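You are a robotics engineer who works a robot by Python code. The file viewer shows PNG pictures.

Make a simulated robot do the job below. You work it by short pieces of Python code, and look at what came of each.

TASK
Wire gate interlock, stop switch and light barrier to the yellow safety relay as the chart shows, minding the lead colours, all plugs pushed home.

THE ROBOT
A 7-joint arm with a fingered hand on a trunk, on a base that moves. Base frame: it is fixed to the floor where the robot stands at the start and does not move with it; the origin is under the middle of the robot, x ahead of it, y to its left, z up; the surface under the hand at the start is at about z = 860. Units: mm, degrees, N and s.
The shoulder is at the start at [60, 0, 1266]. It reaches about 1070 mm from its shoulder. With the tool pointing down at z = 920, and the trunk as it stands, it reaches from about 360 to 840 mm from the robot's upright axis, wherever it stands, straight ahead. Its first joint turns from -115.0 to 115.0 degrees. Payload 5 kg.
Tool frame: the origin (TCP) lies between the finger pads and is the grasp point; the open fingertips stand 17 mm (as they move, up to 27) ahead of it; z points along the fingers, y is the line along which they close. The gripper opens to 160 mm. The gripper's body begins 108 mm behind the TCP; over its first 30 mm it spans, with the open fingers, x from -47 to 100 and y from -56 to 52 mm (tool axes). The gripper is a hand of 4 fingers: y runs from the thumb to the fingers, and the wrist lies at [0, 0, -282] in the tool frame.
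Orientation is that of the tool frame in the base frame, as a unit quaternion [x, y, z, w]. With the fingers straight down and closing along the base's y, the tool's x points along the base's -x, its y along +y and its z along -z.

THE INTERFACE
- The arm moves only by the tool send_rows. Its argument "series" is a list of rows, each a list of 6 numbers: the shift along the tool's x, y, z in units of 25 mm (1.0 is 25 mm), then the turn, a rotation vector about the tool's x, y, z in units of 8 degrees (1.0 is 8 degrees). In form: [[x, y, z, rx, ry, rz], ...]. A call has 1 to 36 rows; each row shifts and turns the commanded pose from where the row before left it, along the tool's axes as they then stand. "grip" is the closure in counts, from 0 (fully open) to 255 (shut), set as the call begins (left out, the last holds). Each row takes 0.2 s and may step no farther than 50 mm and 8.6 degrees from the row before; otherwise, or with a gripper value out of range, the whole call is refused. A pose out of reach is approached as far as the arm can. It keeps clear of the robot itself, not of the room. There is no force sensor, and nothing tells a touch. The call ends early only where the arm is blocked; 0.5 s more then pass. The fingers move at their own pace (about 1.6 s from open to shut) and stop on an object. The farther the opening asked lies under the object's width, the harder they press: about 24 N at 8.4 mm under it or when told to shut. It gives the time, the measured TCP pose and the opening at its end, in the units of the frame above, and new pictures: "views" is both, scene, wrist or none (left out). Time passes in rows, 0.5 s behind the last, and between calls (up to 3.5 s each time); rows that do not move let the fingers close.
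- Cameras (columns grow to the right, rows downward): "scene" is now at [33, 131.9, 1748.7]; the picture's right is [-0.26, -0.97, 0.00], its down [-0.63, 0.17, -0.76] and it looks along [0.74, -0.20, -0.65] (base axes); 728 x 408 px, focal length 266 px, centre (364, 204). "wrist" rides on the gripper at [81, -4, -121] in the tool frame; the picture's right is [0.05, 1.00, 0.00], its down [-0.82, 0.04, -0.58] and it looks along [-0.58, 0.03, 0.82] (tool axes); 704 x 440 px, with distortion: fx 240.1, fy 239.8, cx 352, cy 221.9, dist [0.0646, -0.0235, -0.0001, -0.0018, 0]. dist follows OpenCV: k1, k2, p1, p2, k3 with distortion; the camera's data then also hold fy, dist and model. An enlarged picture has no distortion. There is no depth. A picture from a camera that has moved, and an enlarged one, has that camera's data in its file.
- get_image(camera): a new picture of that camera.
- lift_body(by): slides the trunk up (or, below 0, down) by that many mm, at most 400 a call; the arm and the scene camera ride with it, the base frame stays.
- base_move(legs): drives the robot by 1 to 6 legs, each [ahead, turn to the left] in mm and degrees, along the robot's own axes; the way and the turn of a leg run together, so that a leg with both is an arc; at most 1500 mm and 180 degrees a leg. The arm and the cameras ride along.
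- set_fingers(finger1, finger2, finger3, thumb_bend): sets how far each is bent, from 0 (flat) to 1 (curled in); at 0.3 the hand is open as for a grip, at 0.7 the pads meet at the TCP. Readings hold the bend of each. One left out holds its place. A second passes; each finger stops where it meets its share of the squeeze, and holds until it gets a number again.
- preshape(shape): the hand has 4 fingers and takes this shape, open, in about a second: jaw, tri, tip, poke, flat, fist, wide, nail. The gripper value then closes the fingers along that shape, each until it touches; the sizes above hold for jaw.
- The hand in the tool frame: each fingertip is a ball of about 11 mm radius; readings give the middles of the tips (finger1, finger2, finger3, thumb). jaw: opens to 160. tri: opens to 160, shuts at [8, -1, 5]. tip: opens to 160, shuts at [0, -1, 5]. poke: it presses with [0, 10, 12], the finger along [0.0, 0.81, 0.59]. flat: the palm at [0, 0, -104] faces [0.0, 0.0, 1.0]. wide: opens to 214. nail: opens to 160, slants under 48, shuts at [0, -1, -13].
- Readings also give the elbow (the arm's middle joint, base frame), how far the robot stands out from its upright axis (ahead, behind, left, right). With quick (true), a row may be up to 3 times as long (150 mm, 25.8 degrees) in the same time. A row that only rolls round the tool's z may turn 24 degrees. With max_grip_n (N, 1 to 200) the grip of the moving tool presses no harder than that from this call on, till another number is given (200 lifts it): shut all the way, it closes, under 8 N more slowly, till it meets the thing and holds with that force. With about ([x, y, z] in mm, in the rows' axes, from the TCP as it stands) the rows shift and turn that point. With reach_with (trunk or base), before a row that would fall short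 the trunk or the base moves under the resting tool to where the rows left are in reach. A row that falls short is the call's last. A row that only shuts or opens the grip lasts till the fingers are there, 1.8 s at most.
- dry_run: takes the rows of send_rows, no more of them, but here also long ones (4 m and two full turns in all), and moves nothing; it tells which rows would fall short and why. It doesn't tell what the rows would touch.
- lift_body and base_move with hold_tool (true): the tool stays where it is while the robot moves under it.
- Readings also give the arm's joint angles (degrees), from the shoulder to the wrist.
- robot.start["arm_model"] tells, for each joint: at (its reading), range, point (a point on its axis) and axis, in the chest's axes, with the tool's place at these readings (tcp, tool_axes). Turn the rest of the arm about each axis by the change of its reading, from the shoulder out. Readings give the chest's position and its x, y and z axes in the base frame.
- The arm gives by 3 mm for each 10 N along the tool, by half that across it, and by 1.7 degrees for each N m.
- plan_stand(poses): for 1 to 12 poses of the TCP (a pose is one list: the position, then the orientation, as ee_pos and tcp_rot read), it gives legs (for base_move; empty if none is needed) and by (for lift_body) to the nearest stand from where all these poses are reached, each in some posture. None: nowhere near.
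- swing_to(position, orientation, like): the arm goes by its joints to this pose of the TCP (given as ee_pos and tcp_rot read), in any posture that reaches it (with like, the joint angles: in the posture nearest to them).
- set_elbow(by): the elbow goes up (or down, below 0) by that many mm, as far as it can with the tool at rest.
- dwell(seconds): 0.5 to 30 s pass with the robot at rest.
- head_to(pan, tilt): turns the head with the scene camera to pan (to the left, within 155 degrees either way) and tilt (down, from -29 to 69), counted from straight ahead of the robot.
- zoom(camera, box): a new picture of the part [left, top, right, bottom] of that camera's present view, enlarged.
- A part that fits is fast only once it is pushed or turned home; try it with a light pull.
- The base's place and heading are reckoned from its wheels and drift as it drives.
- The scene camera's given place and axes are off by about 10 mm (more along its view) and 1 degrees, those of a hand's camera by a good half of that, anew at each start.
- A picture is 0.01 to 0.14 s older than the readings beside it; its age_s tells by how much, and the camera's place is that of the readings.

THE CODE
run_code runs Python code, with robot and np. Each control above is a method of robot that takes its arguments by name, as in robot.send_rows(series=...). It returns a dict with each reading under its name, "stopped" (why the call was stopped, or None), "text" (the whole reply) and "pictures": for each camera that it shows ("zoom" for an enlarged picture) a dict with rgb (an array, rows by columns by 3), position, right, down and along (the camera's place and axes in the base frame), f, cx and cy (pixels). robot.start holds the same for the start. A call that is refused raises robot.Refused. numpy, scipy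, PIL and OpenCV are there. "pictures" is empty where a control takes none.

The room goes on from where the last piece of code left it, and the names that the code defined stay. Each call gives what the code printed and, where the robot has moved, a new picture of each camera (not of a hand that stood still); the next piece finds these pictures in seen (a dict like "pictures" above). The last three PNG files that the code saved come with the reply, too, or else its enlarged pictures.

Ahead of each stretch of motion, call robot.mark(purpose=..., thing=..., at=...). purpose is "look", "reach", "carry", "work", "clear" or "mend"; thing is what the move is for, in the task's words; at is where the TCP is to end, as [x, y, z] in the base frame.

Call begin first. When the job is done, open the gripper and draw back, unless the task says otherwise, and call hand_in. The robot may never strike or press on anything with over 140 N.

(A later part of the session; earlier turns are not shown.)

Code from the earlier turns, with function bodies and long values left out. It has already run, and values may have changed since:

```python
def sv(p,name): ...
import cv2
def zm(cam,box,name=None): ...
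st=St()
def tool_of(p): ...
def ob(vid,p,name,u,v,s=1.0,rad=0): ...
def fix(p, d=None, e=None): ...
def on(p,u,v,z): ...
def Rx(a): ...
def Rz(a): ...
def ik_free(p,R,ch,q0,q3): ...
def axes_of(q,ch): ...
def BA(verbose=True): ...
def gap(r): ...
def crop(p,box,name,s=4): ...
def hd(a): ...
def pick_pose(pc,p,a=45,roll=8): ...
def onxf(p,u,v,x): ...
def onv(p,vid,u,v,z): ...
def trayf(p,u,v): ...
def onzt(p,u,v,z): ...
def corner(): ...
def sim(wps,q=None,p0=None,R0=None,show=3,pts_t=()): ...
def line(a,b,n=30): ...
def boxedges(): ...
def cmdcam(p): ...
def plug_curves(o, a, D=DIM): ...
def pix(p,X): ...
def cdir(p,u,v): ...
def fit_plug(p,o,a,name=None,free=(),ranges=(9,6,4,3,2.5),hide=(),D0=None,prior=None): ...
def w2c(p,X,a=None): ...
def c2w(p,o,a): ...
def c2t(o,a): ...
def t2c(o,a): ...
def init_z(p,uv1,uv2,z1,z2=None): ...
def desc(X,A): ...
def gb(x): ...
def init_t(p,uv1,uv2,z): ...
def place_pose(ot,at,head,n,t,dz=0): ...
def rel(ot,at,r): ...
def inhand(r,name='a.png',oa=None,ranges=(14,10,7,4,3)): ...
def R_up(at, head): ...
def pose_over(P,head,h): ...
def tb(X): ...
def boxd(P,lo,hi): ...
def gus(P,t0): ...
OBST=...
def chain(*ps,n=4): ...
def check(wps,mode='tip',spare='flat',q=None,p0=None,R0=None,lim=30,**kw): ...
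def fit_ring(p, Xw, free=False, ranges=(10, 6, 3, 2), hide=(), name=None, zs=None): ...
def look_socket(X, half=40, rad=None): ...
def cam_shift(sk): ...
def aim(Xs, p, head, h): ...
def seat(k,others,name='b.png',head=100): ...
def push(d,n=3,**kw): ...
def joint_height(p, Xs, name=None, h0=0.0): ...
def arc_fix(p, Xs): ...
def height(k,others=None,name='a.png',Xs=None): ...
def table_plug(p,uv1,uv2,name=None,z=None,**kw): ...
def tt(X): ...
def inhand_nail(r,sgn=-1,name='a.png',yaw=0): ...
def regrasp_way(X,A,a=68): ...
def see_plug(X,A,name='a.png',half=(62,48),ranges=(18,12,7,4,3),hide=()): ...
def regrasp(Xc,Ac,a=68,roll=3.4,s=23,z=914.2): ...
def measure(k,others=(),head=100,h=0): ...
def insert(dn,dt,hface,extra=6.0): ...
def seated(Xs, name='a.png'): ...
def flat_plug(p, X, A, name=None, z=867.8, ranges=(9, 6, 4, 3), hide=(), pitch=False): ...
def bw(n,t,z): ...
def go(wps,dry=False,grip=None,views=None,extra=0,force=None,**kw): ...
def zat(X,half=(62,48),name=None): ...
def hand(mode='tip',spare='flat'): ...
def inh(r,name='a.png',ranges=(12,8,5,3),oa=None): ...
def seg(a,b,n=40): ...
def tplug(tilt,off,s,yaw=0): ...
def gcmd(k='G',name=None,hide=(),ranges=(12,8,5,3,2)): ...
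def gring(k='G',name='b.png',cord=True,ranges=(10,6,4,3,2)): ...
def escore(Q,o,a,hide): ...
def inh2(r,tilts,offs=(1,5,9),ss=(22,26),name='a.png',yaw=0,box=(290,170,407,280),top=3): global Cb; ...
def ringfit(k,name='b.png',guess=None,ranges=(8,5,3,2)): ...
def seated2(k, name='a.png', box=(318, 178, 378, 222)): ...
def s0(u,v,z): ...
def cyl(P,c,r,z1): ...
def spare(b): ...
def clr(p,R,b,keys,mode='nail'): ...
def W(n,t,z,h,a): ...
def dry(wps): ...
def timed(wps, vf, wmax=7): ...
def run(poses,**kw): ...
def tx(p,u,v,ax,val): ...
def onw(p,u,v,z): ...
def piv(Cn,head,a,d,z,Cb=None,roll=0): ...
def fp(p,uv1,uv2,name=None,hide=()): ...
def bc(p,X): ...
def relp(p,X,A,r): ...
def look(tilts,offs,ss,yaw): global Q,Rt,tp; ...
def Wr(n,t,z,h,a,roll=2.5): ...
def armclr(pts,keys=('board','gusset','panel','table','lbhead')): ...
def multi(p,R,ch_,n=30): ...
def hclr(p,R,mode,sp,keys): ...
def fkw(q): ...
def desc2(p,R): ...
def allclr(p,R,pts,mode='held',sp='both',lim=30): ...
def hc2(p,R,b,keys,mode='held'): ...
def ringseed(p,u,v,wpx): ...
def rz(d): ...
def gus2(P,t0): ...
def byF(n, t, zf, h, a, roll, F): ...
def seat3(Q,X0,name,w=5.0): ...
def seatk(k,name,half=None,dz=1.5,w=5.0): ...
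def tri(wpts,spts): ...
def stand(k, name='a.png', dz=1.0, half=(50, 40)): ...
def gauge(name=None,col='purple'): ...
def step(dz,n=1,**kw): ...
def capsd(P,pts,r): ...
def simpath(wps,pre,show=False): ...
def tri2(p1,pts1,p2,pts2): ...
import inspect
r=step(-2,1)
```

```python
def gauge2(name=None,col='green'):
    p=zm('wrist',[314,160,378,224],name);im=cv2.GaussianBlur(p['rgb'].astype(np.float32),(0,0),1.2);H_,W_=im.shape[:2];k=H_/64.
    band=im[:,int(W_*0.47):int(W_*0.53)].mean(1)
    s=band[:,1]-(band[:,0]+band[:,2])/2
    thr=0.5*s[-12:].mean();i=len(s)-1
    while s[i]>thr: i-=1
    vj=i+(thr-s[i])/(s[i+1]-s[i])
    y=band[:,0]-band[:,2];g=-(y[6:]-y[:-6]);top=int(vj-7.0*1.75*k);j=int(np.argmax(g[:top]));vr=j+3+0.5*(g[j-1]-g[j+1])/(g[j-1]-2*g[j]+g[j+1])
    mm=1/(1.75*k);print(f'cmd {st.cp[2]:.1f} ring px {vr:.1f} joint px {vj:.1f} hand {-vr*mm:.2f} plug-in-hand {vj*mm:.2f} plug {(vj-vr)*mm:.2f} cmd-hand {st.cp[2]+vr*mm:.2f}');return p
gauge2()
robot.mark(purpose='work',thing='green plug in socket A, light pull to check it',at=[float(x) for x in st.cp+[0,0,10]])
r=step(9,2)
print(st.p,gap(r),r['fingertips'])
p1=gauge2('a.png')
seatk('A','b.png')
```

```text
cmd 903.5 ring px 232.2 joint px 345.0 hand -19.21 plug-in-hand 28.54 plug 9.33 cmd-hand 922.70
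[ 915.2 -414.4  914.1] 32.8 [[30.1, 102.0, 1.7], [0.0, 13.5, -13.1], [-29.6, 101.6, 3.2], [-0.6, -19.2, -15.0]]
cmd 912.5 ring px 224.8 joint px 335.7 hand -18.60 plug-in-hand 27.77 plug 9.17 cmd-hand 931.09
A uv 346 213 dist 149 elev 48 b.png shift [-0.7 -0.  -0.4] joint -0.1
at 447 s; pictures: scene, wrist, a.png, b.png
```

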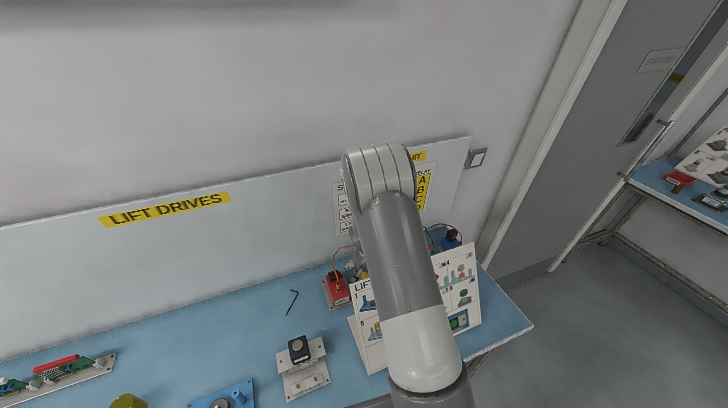

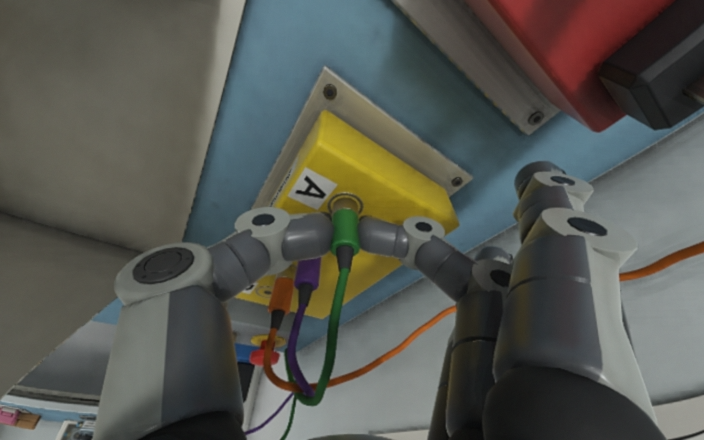

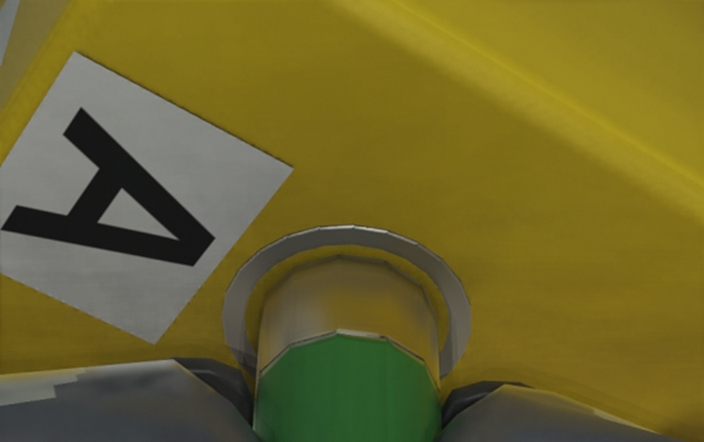

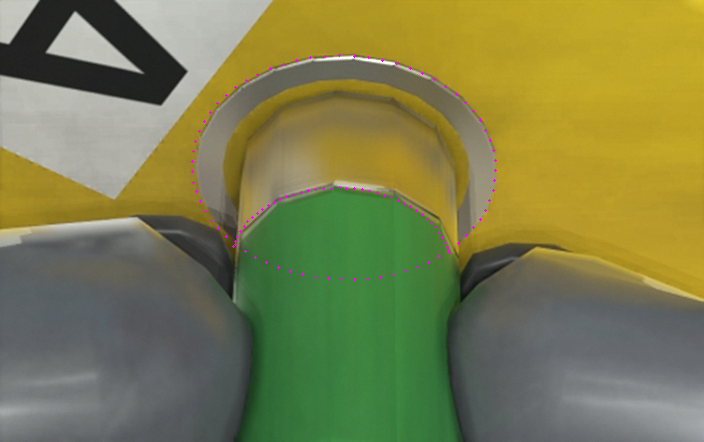

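```python
r=step(2.3,1)
print(st.p,gap(r),r['fingertips'])
p1=gauge2('a.png')
seatk('A','b.png')
```

```text
[ 914.4 -414.4  915.3] 32.7 [[30.1, 102.0, 1.7], [0.1, 14.4, -11.7], [-29.6, 101.6, 3.2], [-0.3, -18.1, -15.2]]
cmd 914.8 ring px 222.5 joint px 331.5 hand -18.41 plug-in-hand 27.43 plug 9.02 cmd-hand 933.20
A uv 348 211 dist 148 elev 48 b.png shift [-0.8 -1.   0.3] joint -0.2
at 447 s; pictures: scene, wrist, a.png, b.png
```

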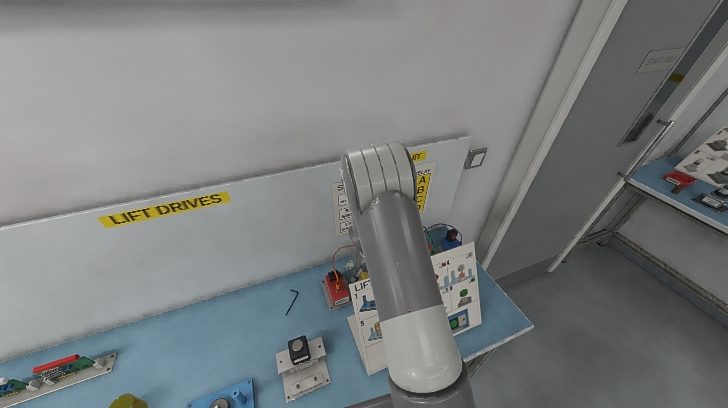

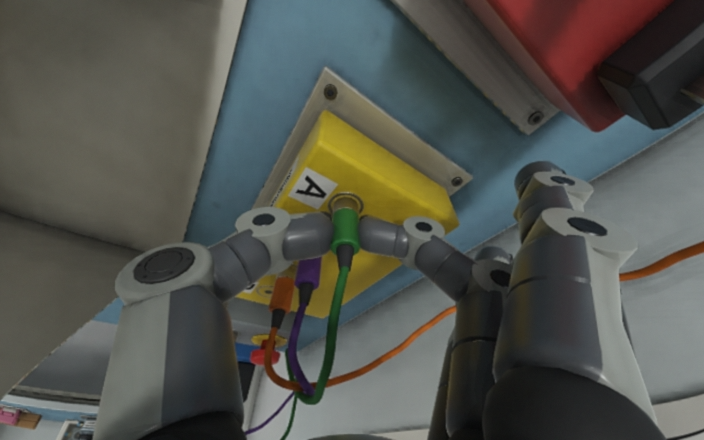

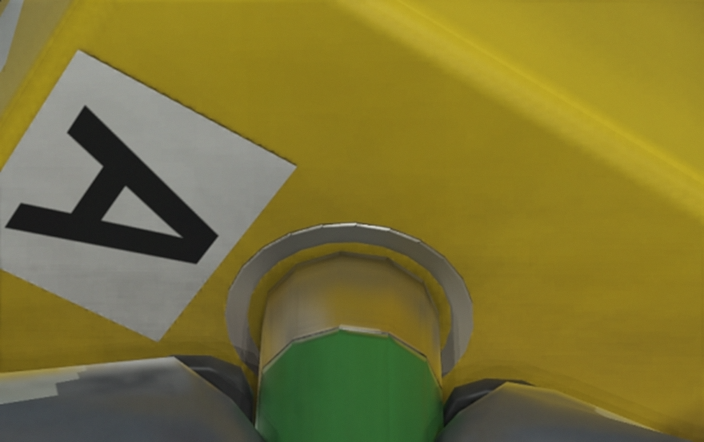

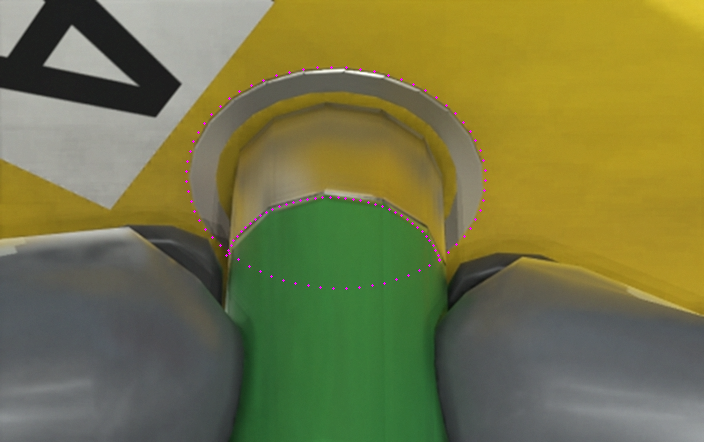

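```python
robot.mark(purpose='clear',thing='green plug in socket A',at=[float(x) for x in st.cp+[0,0,110]])
r=step(-1.8,1)
r=push([0,0,0],n=1,grip=216)
seatk('A','b.png')
print(list(OBST.keys()))
```

```text
t 449.2 None pos [ 914.3 -414.4  914.8] err [0.9 0.1 1.8] tips [-0.3, 23.3, -11.9] [-0.4, -25.7, -14.1] 49.0 [0.02, 0.69, 0.02, 0.54]
A uv 348 212 dist 148 elev 48 b.png shift [-0.8 -1.   0.2] joint -0.1
['board', 'gusset', 'panel', 'table', 'motor', 'gate', 'gatehead', 'relay', 'stop', 'estop', 'lb', 'lbhead', 'gatekey', 'post', 'post2', 'blue', 'plugs', 'splug', 'plugB', 'plugG', 'cordP', 'cordO']
at 449 s; pictures: scene, wrist, b.png
```

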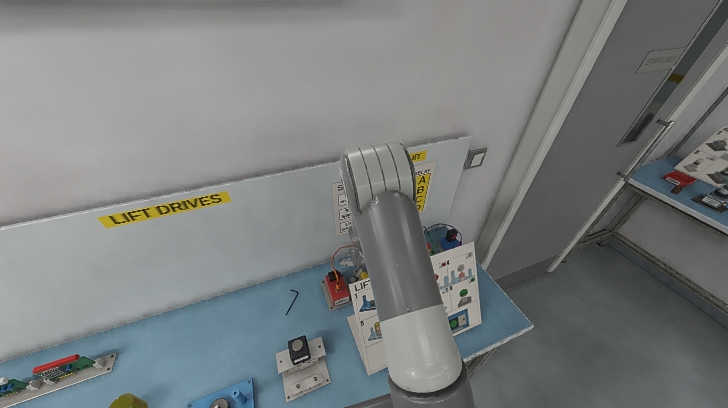

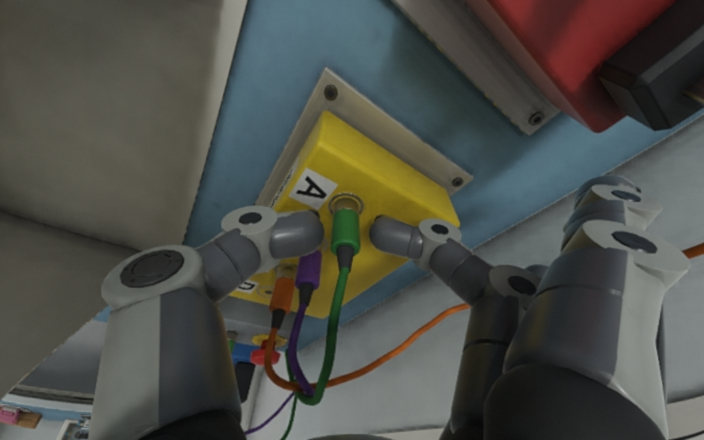

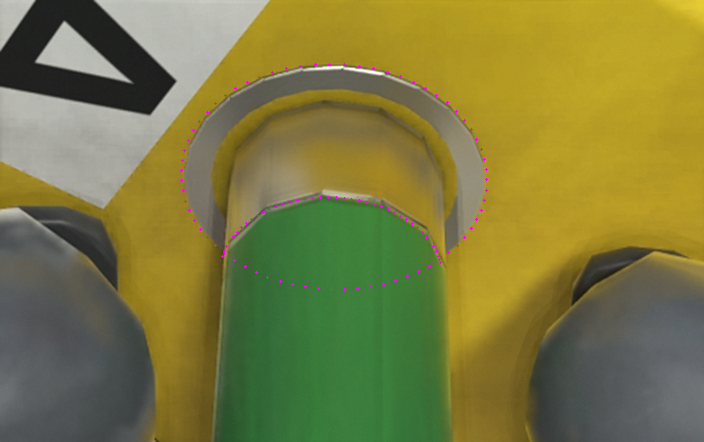

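```python
print(robot.start['arm_model'])
cur=gb(st.cp);print(cur)
w1=(st.cp+[0,0,60],st.cR);w2=(st.cp+[0,0,118],st.cR)
wA=[w1,w2,Wr(10,-20,1045,124,-10,0),Wr(22,100,1020,134,-6,0),Wr(40,150,925,152,-2,0)]
q1=check(wA,'nail','flat')
wB=[Wr(62,153,905,195,-4,0),Wr(81,154,885,230,-4,0),Wr(81,154,861,230,-4,0)]
q2=check(wB,'nail','flat',q=q1,p0=wA[-1][0],R0=wA[-1][1])
wC=[Wr(102.5,154.4,862,198,-4,0)]
q3=check(wC,'held','both',q=q2,p0=wB[-1][0],R0=wB[-1][1])
wD=[Wr(100,154.4,900,198,-4,0),Wr(20,200,1080,190,-4,0)]
q4=check(wD,'nail','both',q=q3,p0=wC[-1][0],R0=wC[-1][1])
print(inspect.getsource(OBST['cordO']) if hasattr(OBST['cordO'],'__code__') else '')
```

```text
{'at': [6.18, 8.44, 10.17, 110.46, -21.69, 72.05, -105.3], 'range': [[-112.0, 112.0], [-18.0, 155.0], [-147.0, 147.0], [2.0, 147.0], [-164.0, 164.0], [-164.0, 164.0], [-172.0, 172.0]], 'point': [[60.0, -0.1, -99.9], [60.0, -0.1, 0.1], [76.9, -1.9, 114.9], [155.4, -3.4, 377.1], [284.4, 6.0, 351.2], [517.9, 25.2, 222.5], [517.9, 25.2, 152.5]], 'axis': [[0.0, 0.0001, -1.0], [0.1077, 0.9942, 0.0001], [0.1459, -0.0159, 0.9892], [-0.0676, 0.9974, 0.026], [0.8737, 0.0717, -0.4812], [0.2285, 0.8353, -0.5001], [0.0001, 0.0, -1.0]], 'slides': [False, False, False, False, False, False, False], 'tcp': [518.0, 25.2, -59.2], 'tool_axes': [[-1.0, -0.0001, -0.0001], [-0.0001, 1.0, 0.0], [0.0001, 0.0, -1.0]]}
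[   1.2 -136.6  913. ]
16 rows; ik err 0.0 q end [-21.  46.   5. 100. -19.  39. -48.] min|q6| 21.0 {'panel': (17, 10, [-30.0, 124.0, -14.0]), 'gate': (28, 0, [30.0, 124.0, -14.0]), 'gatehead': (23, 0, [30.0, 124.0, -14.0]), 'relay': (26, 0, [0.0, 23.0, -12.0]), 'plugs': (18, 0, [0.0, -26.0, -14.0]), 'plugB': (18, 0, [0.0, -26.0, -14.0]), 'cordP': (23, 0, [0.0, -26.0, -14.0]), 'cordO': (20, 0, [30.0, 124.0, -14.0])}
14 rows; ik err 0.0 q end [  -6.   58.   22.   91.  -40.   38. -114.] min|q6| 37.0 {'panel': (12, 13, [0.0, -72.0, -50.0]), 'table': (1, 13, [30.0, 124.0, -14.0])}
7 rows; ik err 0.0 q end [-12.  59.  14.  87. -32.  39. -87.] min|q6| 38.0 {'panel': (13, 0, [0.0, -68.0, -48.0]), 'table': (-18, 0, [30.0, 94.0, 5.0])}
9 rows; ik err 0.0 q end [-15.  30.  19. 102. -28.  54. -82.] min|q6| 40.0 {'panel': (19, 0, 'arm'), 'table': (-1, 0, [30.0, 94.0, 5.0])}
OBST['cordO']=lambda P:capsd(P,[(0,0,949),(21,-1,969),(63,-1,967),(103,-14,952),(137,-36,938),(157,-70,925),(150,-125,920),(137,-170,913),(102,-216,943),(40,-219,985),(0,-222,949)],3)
at 449 s; pictures: none, as the robot has not moved
```

```python
wA=[w1,w2,Wr(8,-20,1045,126,-10,0),Wr(18,100,1020,137,-6,0),Wr(38,150,925,154,-2,1)]
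q1=check(wA,'nail','flat')
robot.mark(purpose='mend',thing='hex key, to turn it back to where it lay',at=[float(x) for x in wA[-1][0]])
r=go(wA,vmax=38)
Wp=robot.get_image(camera='wrist')['pictures']['wrist'];sv(Wp,'w.png')
seatk('G','b.png')
pk=zat(bw(45,165,862),(110,80),'a.png')
```

```text
16 rows; ik err 0.0 q end [-20.  45.   6. 101. -18.  37. -50.] min|q6| 21.0 {'panel': (24, 7, [-30.0, 124.0, -14.0]), 'gate': (28, 0, [30.0, 124.0, -14.0]), 'gatehead': (23, 0, [30.0, 124.0, -14.0]), 'relay': (26, 0, [0.0, 23.0, -12.0]), 'plugs': (18, 0, [0.0, -26.0, -14.0]), 'plugB': (18, 0, [0.0, -26.0, -14.0]), 'cordP': (23, 0, [0.0, -26.0, -14.0]), 'cordO': (20, 0, [30.0, 124.0, -14.0])}
t 452.7 pos [ 922.9 -123.   930.1] err [1.3 2.6 5.1] rot err [ 0.41  0.01 -0.22] q [-19.9  44.5   5.3 100.9 -17.   37.9 -51.3] 
 bend [0.02, 0.69, 0.01, 0.54] tips [[30.5, 125.3, -15.2], [-0.3, 23.3, -11.9], [-30.1, 125.0, -15.3], [-0.4, -25.7, -14.1]] gap 49.0 elbow [682.3, -241.5, 1512.7]
G uv 121 235 dist 236 elev 37 b.png shift [-1.1  0.6 -0.9] joint 0.5
at 453 s; pictures: scene, wrist, w.png, b.png, a.png
```

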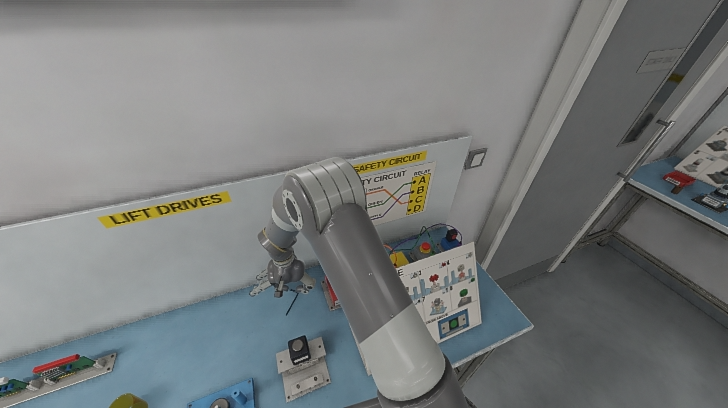

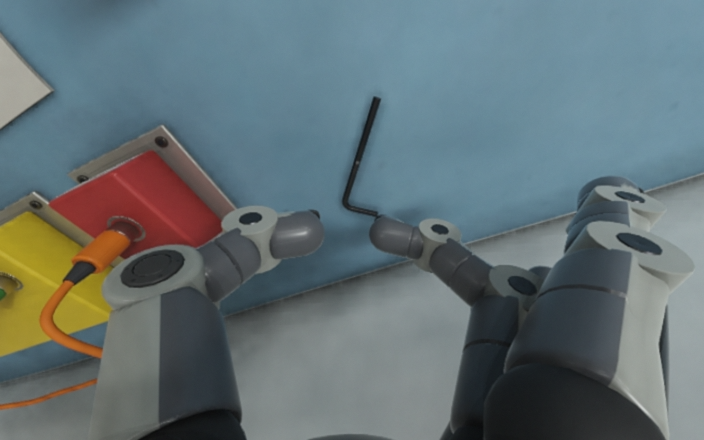

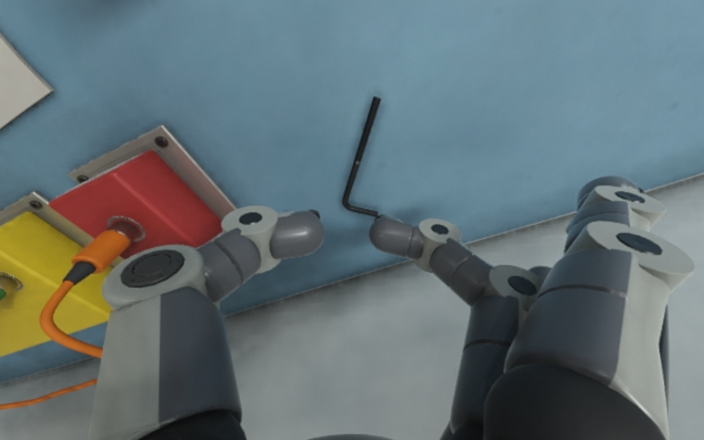

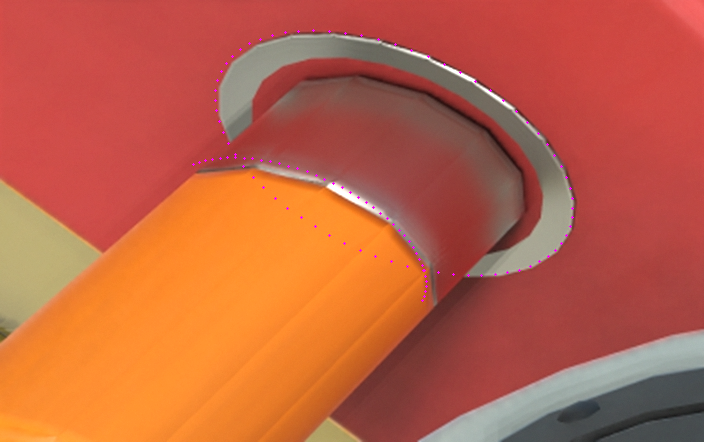

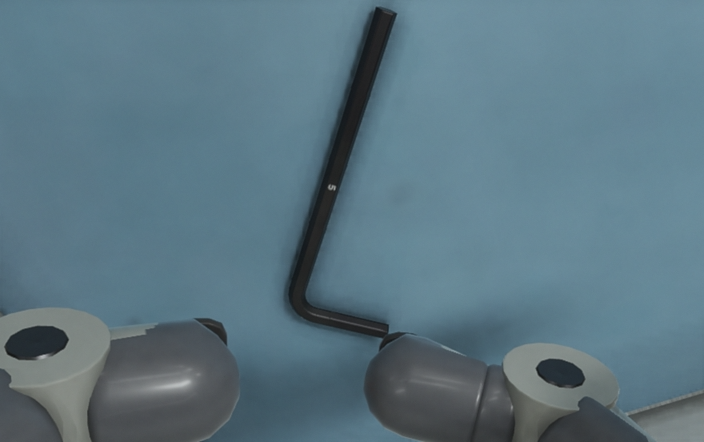

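```python
for nm,(u,v) in dict(end=(386,9),mid=(332,187),near=(303,280),s1=(320,317),send=(388,330)).items():
    print(nm,gb(on(pk,u,v,862.5)))
print(gb(st.cp),gb(st.p),gb(tool_of(pk)[0]) )
p=zat(bw(75,150,862),(30,22),'a.png');pk2=p
```

```text
end [ -4.1 192.6 862.5]
mid [ 33.3 163.1 862.5]
near [ 58.1 143.2 862.5]
s1 [ 73.1 142.7 862.5]
send [ 86.9 161.4 862.5]
[ 38. 150. 925.] [ 39.6 152.5 930.1] [ 38.1 152.1 929.5]
at 453 s; pictures: a.png
```

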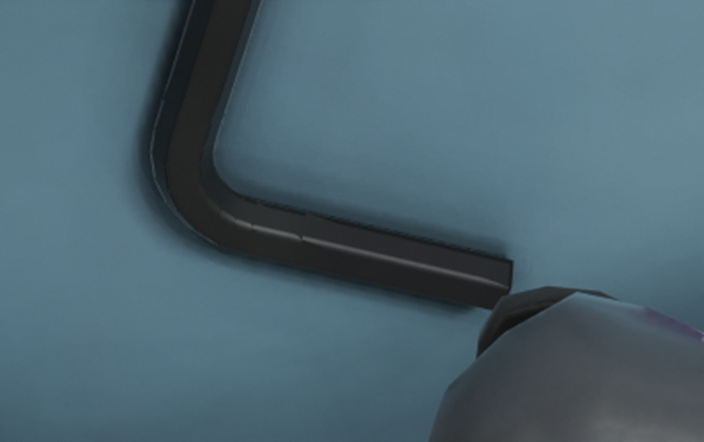

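```python
hK=231.5
wB=[Wr(60,150,903,195,-3,2),Wr(80,151.5,876,hK,-3,2.5)]
q2=check(wB,'nail','flat')
robot.mark(purpose='mend',thing='hex key, to turn it back to where it lay',at=[float(x) for x in wB[-1][0]])
r=go(wB,grip=229,wmax=8,extra=1)
pk=zat(bw(78,150,862),(70,50),'a.png')
print(gb(st.cp),gb(st.p),gb(tool_of(pk)[0]))
```

```text
13 rows; ik err 0.0 q end [  -4.   58.   24.   89.  -39.   44. -121.] min|q6| 37.0 {'panel': (9, 12, [0.0, -72.0, -50.0]), 'table': (17, 12, [0.0, -26.0, -14.0])}
t 455.8 pos [ 964.  -119.6  879.6] err [0.8 0.3 3.6] rot err [ 0.31 -0.02  0.02] q [  -3.3   58.    24.9   89.4  -39.3   44.1 -120.8] 
 bend [0.02, 0.71, 0.02, 0.57] tips [[30.5, 125.3, -15.2], [0.2, 19.3, -12.0], [-30.2, 124.0, -14.9], [0.2, -19.5, -13.6]] gap 38.8 elbow [746.0, -312.8, 1444.7]
[ 80.  151.5 876. ] [ 80.8 151.8 879.6] [ 80.7 152.1 878.8]
at 456 s; pictures: scene, wrist, a.png
```

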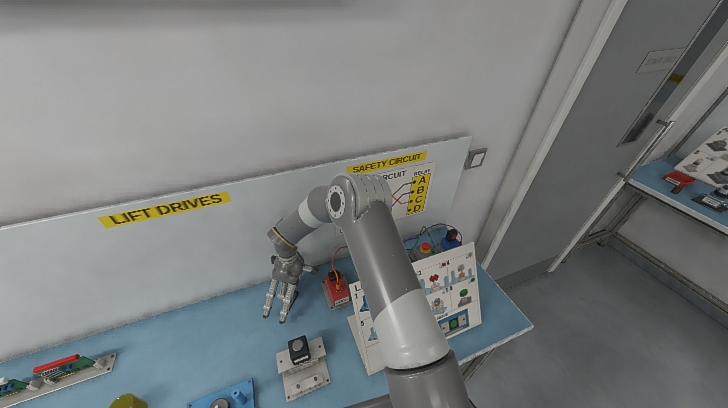

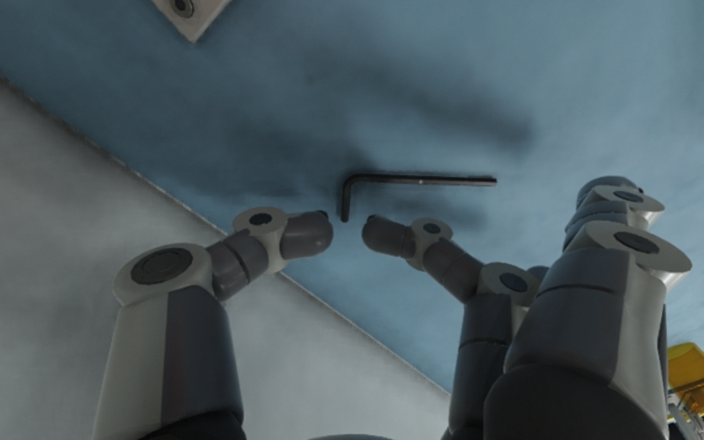

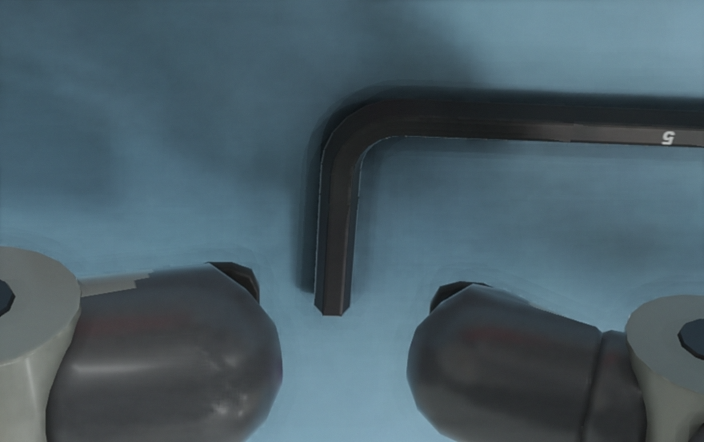

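```python
tp,Rt=tool_of(pk)
for nm,(u,v) in dict(send=(332,308),s1=(340,190),l1=(450,119),l2=(690,126)).items():
    X=on(pk,u,v,862.5);print(nm,gb(X),(Rt.T@(X-tp)).round(1))
print(st.r['fingertips'])
```

```text
send [ 89.4 160.9 862.5] [-11.4  -2.1  16.9]
s1 [ 75.9 144.6 862.5] [ 9.8 -1.7 15.7]
l1 [ 57.3 144.4 862.5] [21.4 12.8 15.8]
l2 [ 31.1 165.2 862.5] [21.5 46.1 17.4]
[[30.5, 125.3, -15.2], [0.2, 19.3, -12.0], [-30.2, 124.0, -14.9], [0.2, -19.5, -13.6]]
at 456 s; pictures: none, as the robot has not moved
```

```python
Xp=bw(82.6,152.8,862.5)
want=Xp-Rt@np.array([0,-0.6,0]);d=want-tp;d[2]=859.0-st.cp[2];print(d)
robot.mark(purpose='mend',thing='hex key, to turn it back to where it lay',at=[float(x) for x in st.cp+d])
r=run([(st.cp+d*[0.8,0.8,0.55],st.cR),(st.cp+d*[1,1,0.87],st.cR),(st.cp+d,st.cR)])
pk=zat(bw(82,152,862),(60,42),'a.png');print(gb(st.cp),gb(st.p),gb(tool_of(pk)[0]),r['fingertips'])
```

```text
[  1.3273989   1.1959937 -17.       ]
3 rows t 456.9 pos [ 965.5 -118.4  863. ] err [1.  0.3 4. ] q [  -3.9   59.8   24.3   88.4  -39.6   42.9 -120.2] gap 38.8
[ 81.4 152.6 859. ] [ 82.4 152.8 863. ] [ 81.9 153.3 861.9] [[30.5, 125.3, -15.2], [0.2, 19.3, -12.0], [-30.2, 124.0, -14.9], [0.2, -19.5, -13.6]]
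at 457 s; pictures: scene, wrist, a.png
```

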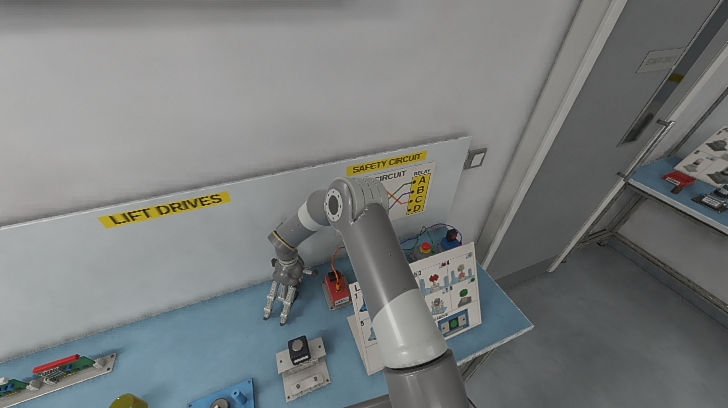

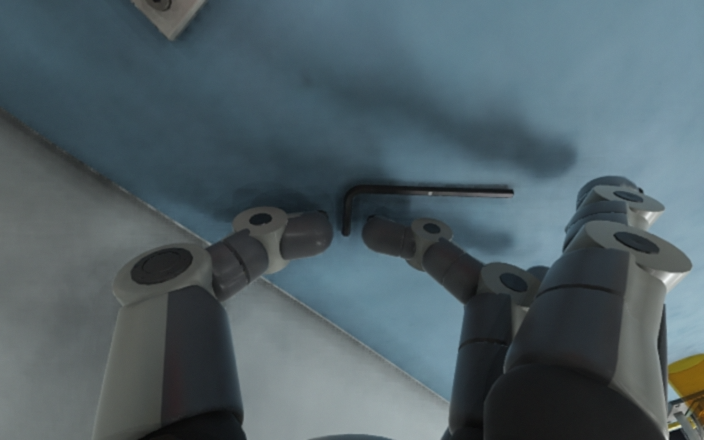

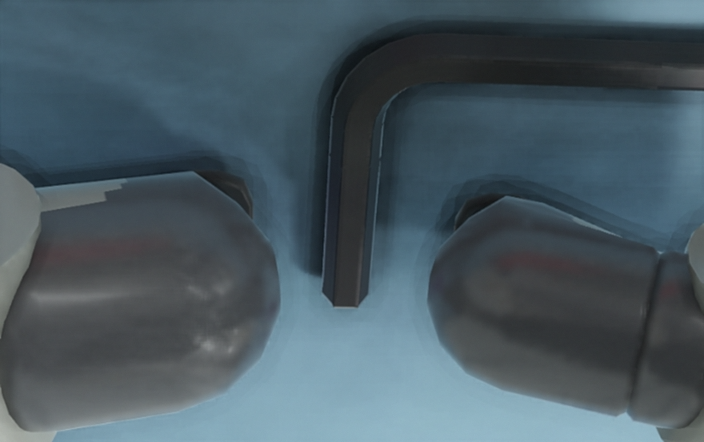

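```python
r=push([0,0,0],n=1,grip=255,max_grip_n=5)
pk=zat(bw(82,152,862),(60,42),'a.png');print(gb(st.cp),gb(st.p),gb(tool_of(pk)[0]),r['fingertips'],r.get('opening'))
```

```text
t 459.0 None pos [ 964.5 -117.1  863.1] err [-0.   1.6  4.1] tips [0.1, 6.7, -12.2] [-0.2, -11.5, -13.7] 18.3 [0.18, 0.75, 0.2, 0.85]
[ 81.4 152.6 859. ] [ 81.6 154.2 863.1] [ 79.5 154.2 863.4] [[30.0, 104.9, -2.5], [0.1, 6.7, -12.2], [-29.7, 102.8, 1.2], [-0.2, -11.5, -13.7]] None
at 459 s; pictures: scene, wrist, a.png
```

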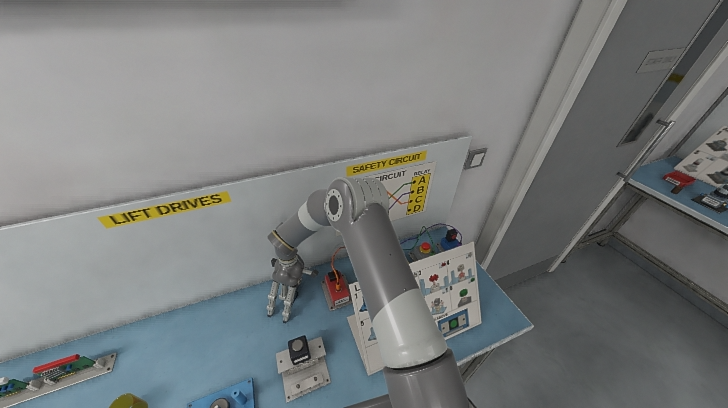

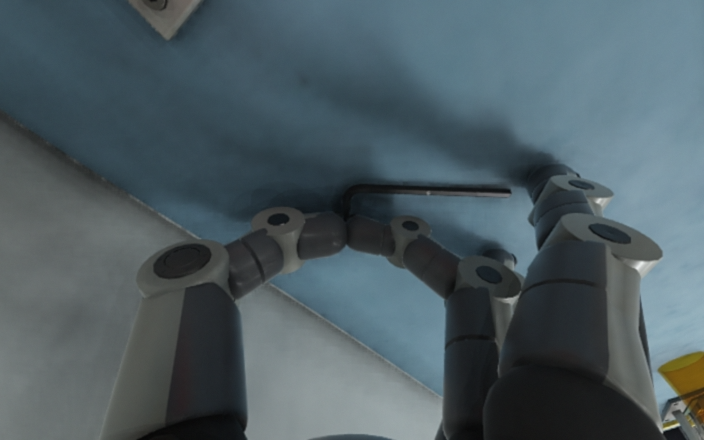

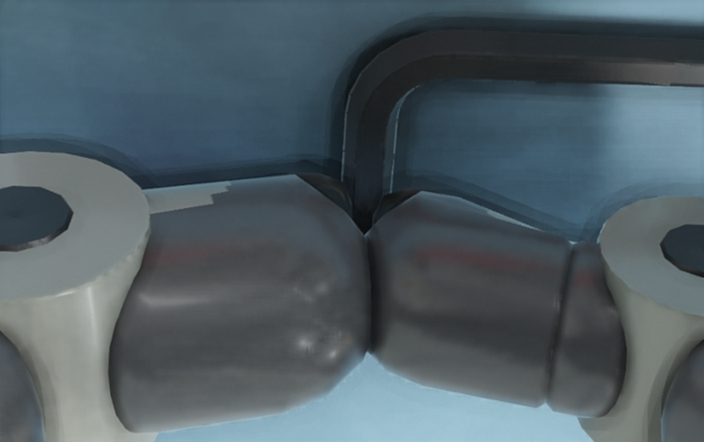

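```python
robot.mark(purpose='mend',thing='hex key, turned back to where it lay',at=[float(x) for x in bw(100,151,859.5)])
r=run([Wr(81.4,152.6,861.5,hK,-3,4.0),Wr(83,152.5,863,hK-3,-3,5.0),Wr(86,152.3,863,hK-8,-3,5.0)])
pk=zat(bw(70,165,862),(110,70),'a.png');print(gb(st.cp),gb(st.p),gb(tool_of(pk)[0]),r['fingertips'],r['bend'])
```

```text
3 rows t 460.0 pos [ 970.8 -118.3  864.9] err [1.7 0.2 1.9] q [  -3.1   60.6   24.7   86.3  -36.6   45.  -116.9] gap 18.3
[ 86.  152.3 863. ] [ 87.7 152.4 864.9] [ 86.6 153.7 864.9] [[29.6, 99.7, 1.8], [0.1, 6.7, -12.2], [-29.2, 99.8, 1.8], [-0.2, -11.5, -13.7]] [0.22, 0.75, 0.22, 0.85]
at 460 s; pictures: scene, wrist, a.png
```

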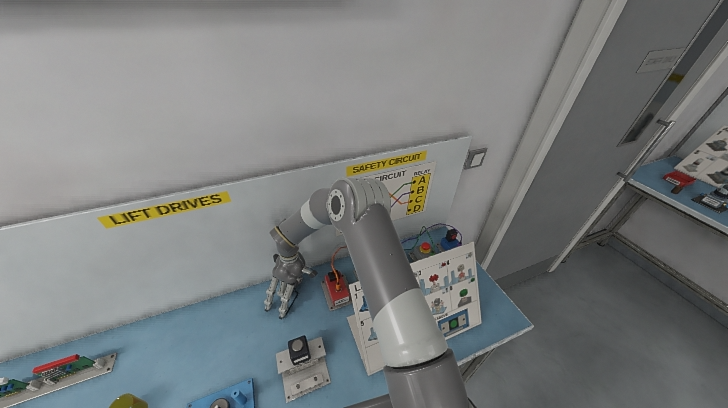

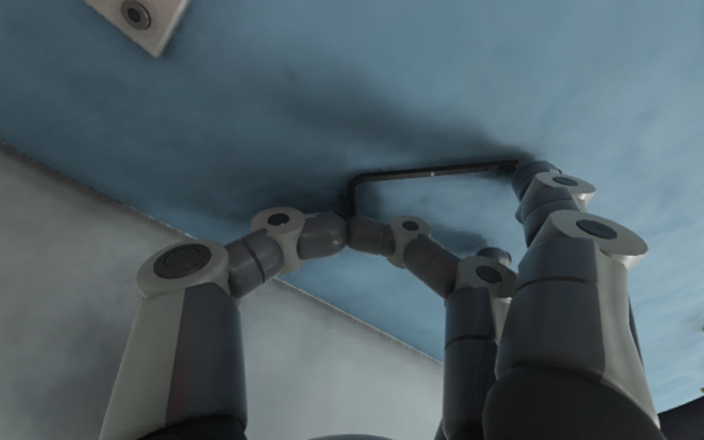

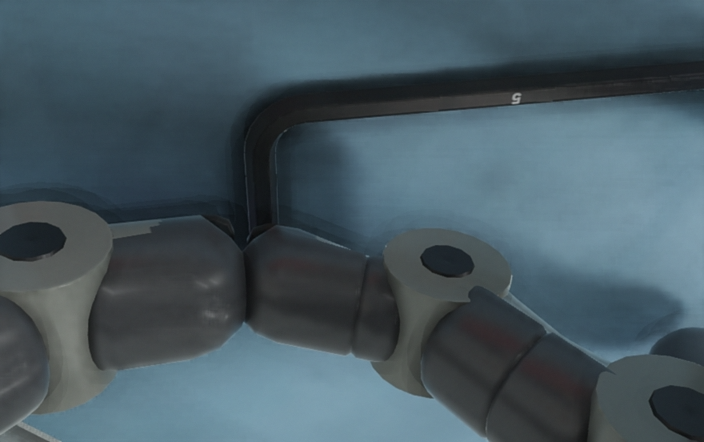

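```python
tp,Rt=tool_of(pk)
for nm,(u,v) in dict(s1=(262,200),s2=(260,160),l1=(350,108),l2=(516,98),l3=(695,76)).items():
    X=on(pk,u,v,862.5);print(nm,gb(X),(Rt.T@(X-tp)).round(1))
p=zm('wrist',[325,190,375,240],'a.png')
Wp=robot.get_image(camera='wrist')['pictures']['wrist']
print(gb(onw(Wp,518,163,862.5)))
p=zm('wrist',[480,140,560,200],'b.png')
```

```text
s1 [ 78.7 148.9 862.5] [9.1 1.7 2.1]
s2 [ 73.1 142.3 862.5] [17.7  0.9  1.6]
l1 [ 55.4 145.9 862.5] [28.1 15.7  2.3]
l2 [ 33.8 165.2 862.5] [30.4 44.5  4.8]
l3 [  9.  184.5 862.5] [35.1 75.4  7.3]
[ -2.3 193.3 862.5]
at 460 s; pictures: a.png, b.png
```

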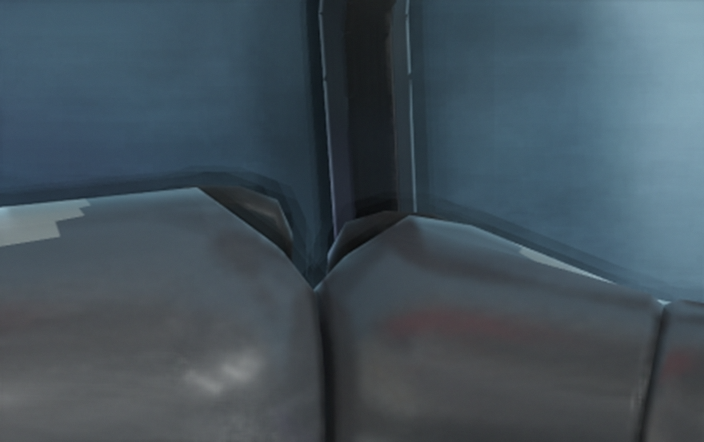

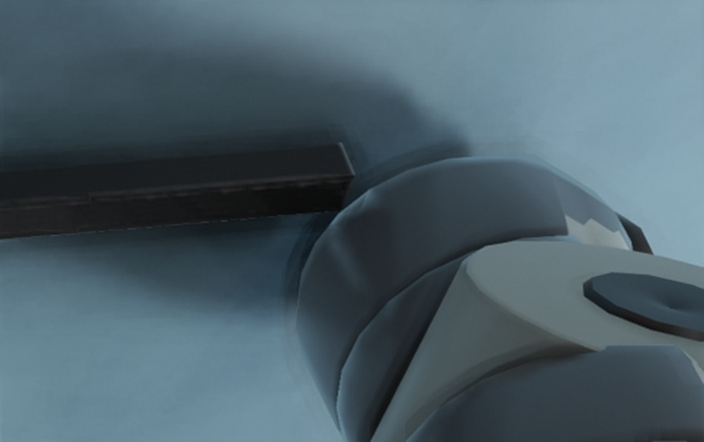

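```python
robot.mark(purpose='mend',thing='hex key, pinched anew and lower',at=[float(x) for x in bw(81.2,152.3,855.5)])
r=run([Wr(85,152.3,865.5,hK-6,-3,4.5),Wr(83,152.3,866,hK-3,-3,3.5),Wr(81.2,152.3,866,hK,-3,2.5),Wr(81.2,152.3,864,hK,-3,2.5)],grip=229)
p=zat(bw(82,152,862),(60,42));tp,Rt=tool_of(p);print(gb(tp),r['fingertips'],(Rt.T@(bw(82.6,152.8,862.5)-tp)).round(1));sv(p,'b.png')
```

```text
4 rows t 461.2 pos [ 965.8 -117.7  865.3] err [1.5 1.3 1.3] q [  -3.6   59.8   24.6   88.   -39.5   43.8 -120.7] gap 39.2
[ 82.2 153.9 865.4] [[30.3, 125.2, -15.0], [-0.5, 17.7, -11.5], [-29.6, 125.0, -14.5], [0.2, -21.4, -13.5]] [ 0.8 -1.1  2.8]
at 461 s; pictures: scene, wrist, b.png
```

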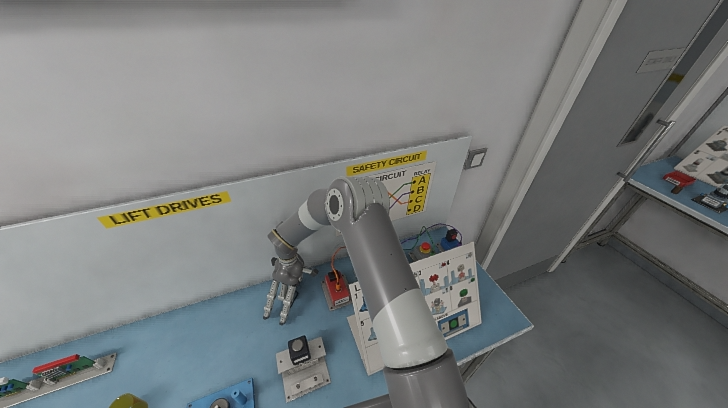

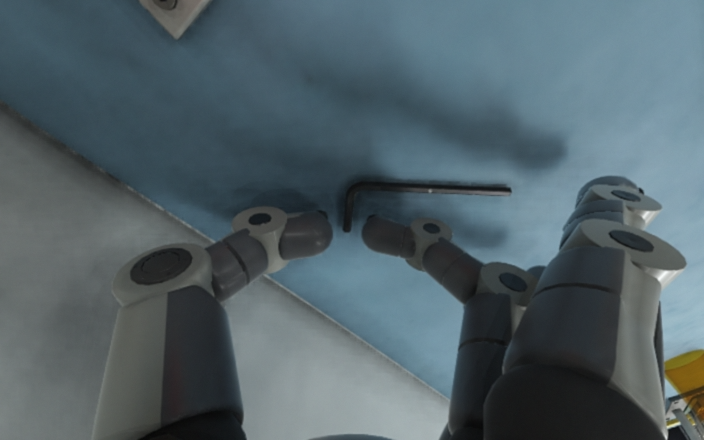

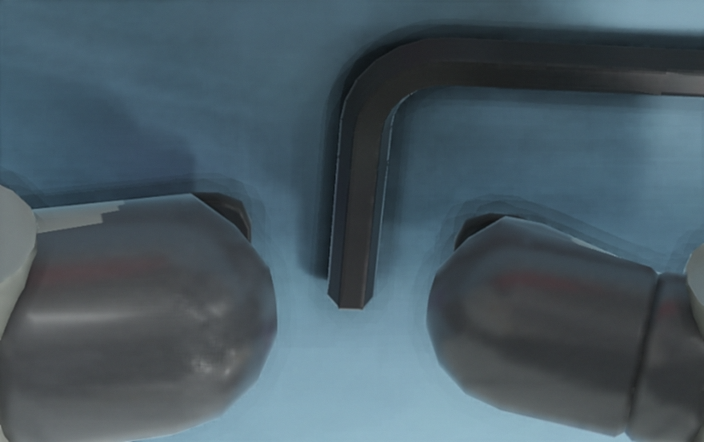

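```python
def kv():
    p=zm('wrist',[380,170,440,210]);im=cv2.GaussianBlur(p['rgb'].astype(np.float32),(0,0),1.5).sum(2)[:,200:400].mean(1)
    g=im[4:]-im[:-4];j=int(np.argmax(g));k=p['rgb'].shape[0]/40
    return 170+(j+2)/k
print(kv())
r=run([Wr(81.0,152.0,860,hK,-3,2.5),Wr(81.0,152.0,858,hK,-3,2.5)]);print(kv(),r['fingertips'])
r=run([Wr(81.0,152.0,855.5,hK,-3,2.5)]);print(kv(),r['fingertips'])
p=zat(bw(82,152,862),(60,42),'b.png');tp,Rt=tool_of(p);print(gb(tp))
```

```text
192.17194570135746
2 rows t 461.9 pos [ 966.9 -118.9  860. ] err [2.7 0.4 2. ] q [  -3.7   60.4   24.4   87.8  -39.6   43.3 -120.5] gap 39.2
199.86425339366517 [[30.3, 125.2, -15.0], [-0.5, 17.7, -11.5], [-29.6, 125.0, -14.5], [0.2, -21.4, -13.5]]
1 rows t 462.4 pos [ 966.4 -118.9  857.2] err [2.2 0.4 1.7] q [  -3.8   60.5   24.3   87.7  -39.7   43.1 -120.4] gap 37.5
200.58823529411765 [[30.3, 125.2, -15.0], [-0.5, 17.7, -11.5], [-29.6, 125.0, -14.5], [-0.4, -19.6, -15.0]]
[ 82.6 152.1 858.7]
at 462 s; pictures: scene, wrist, b.png
```

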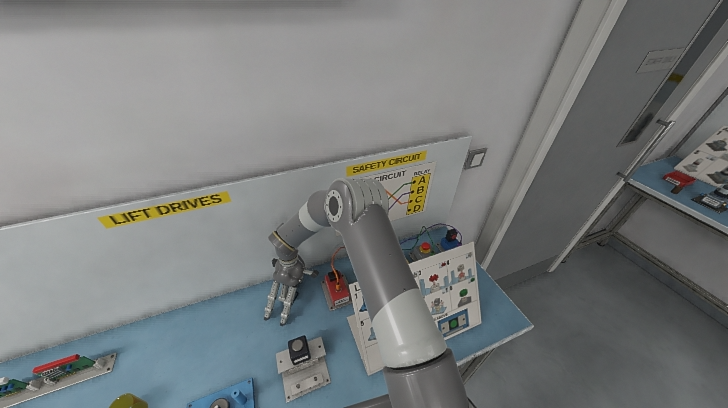

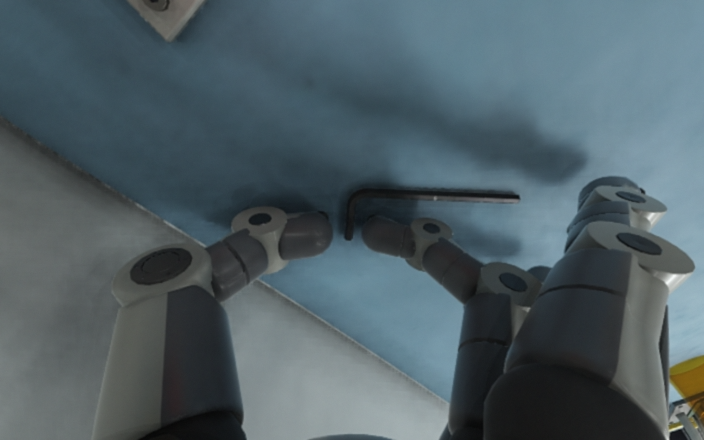

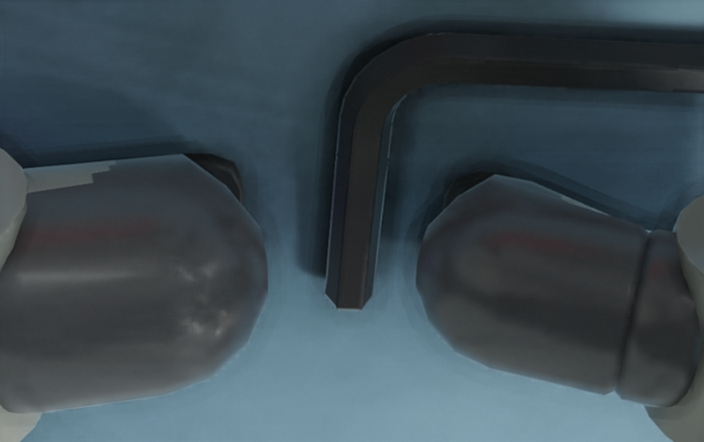

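```python
r=push([0,0,0],n=1,grip=255,max_grip_n=5)
p=zat(bw(82,152,862),(60,42),'b.png');tp,Rt=tool_of(p);print(gb(tp),r['fingertips'],kv())
```

```text
t 463.7 None pos [ 966.3 -118.7  857.1] err [2.1 0.6 1.6] tips [-0.3, 7.6, -12.0] [0.4, -12.8, -13.6] 20.5 [0.05, 0.75, 0.04, 0.86]
[ 82.4 151.6 858.8] [[29.6, 121.0, -10.7], [-0.3, 7.6, -12.0], [-29.5, 122.3, -12.2], [0.4, -12.8, -13.6]] 196.33484162895928
at 464 s; pictures: scene, wrist, b.png
```

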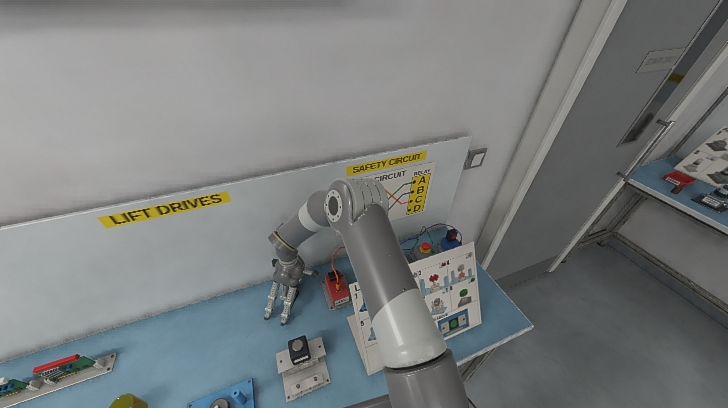

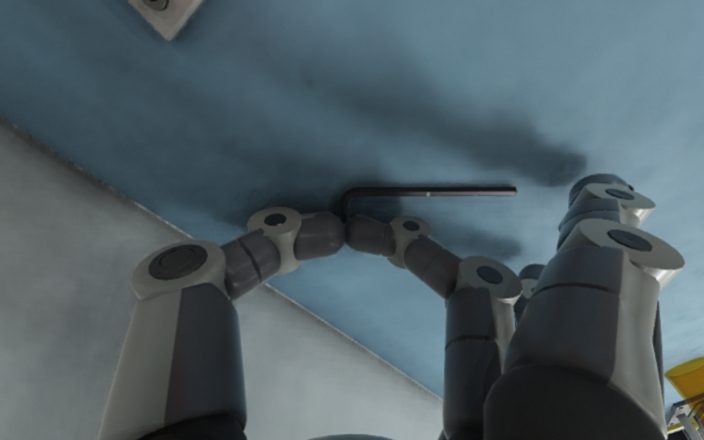

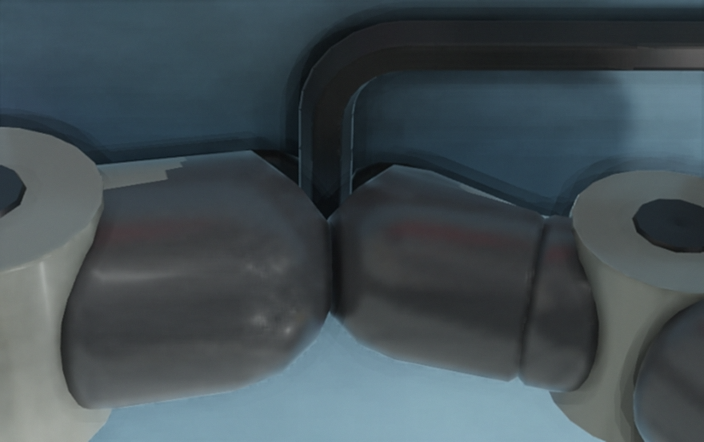

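```python
robot.mark(purpose='mend',thing='hex key, turned back to where it lay',at=[float(x) for x in bw(100,151,857)])
r=run([Wr(81.0,152.0,859,hK,-3,2.5),Wr(82,152,861.5,hK-2,-3,3.0),Wr(85,152,862,hK-7,-3,3.0),Wr(88,151.8,862,hK-12,-3,3.0)])
pk=zat(bw(70,175,862),(110,70),'a.png');print(gb(st.cp),gb(st.p),gb(tool_of(pk)[0]),r['fingertips'],r['bend'],kv())
```

```text
4 rows t 465.0 pos [ 972.1 -117.3  865.4] err [0.9 1.5 3.4] q [  -5.4   59.5   21.9   87.1  -35.3   42.8 -111.5] gap 19.7
[ 88.  151.8 862. ] [ 89.1 153.2 865.4] [ 88.5 152.5 864.3] [[29.6, 101.4, 1.0], [-0.2, 6.8, -11.9], [-29.9, 101.4, 0.7], [0.4, -12.8, -13.6]] [0.21, 0.75, 0.21, 0.86] 195.6108597285068
at 465 s; pictures: scene, wrist, a.png
```

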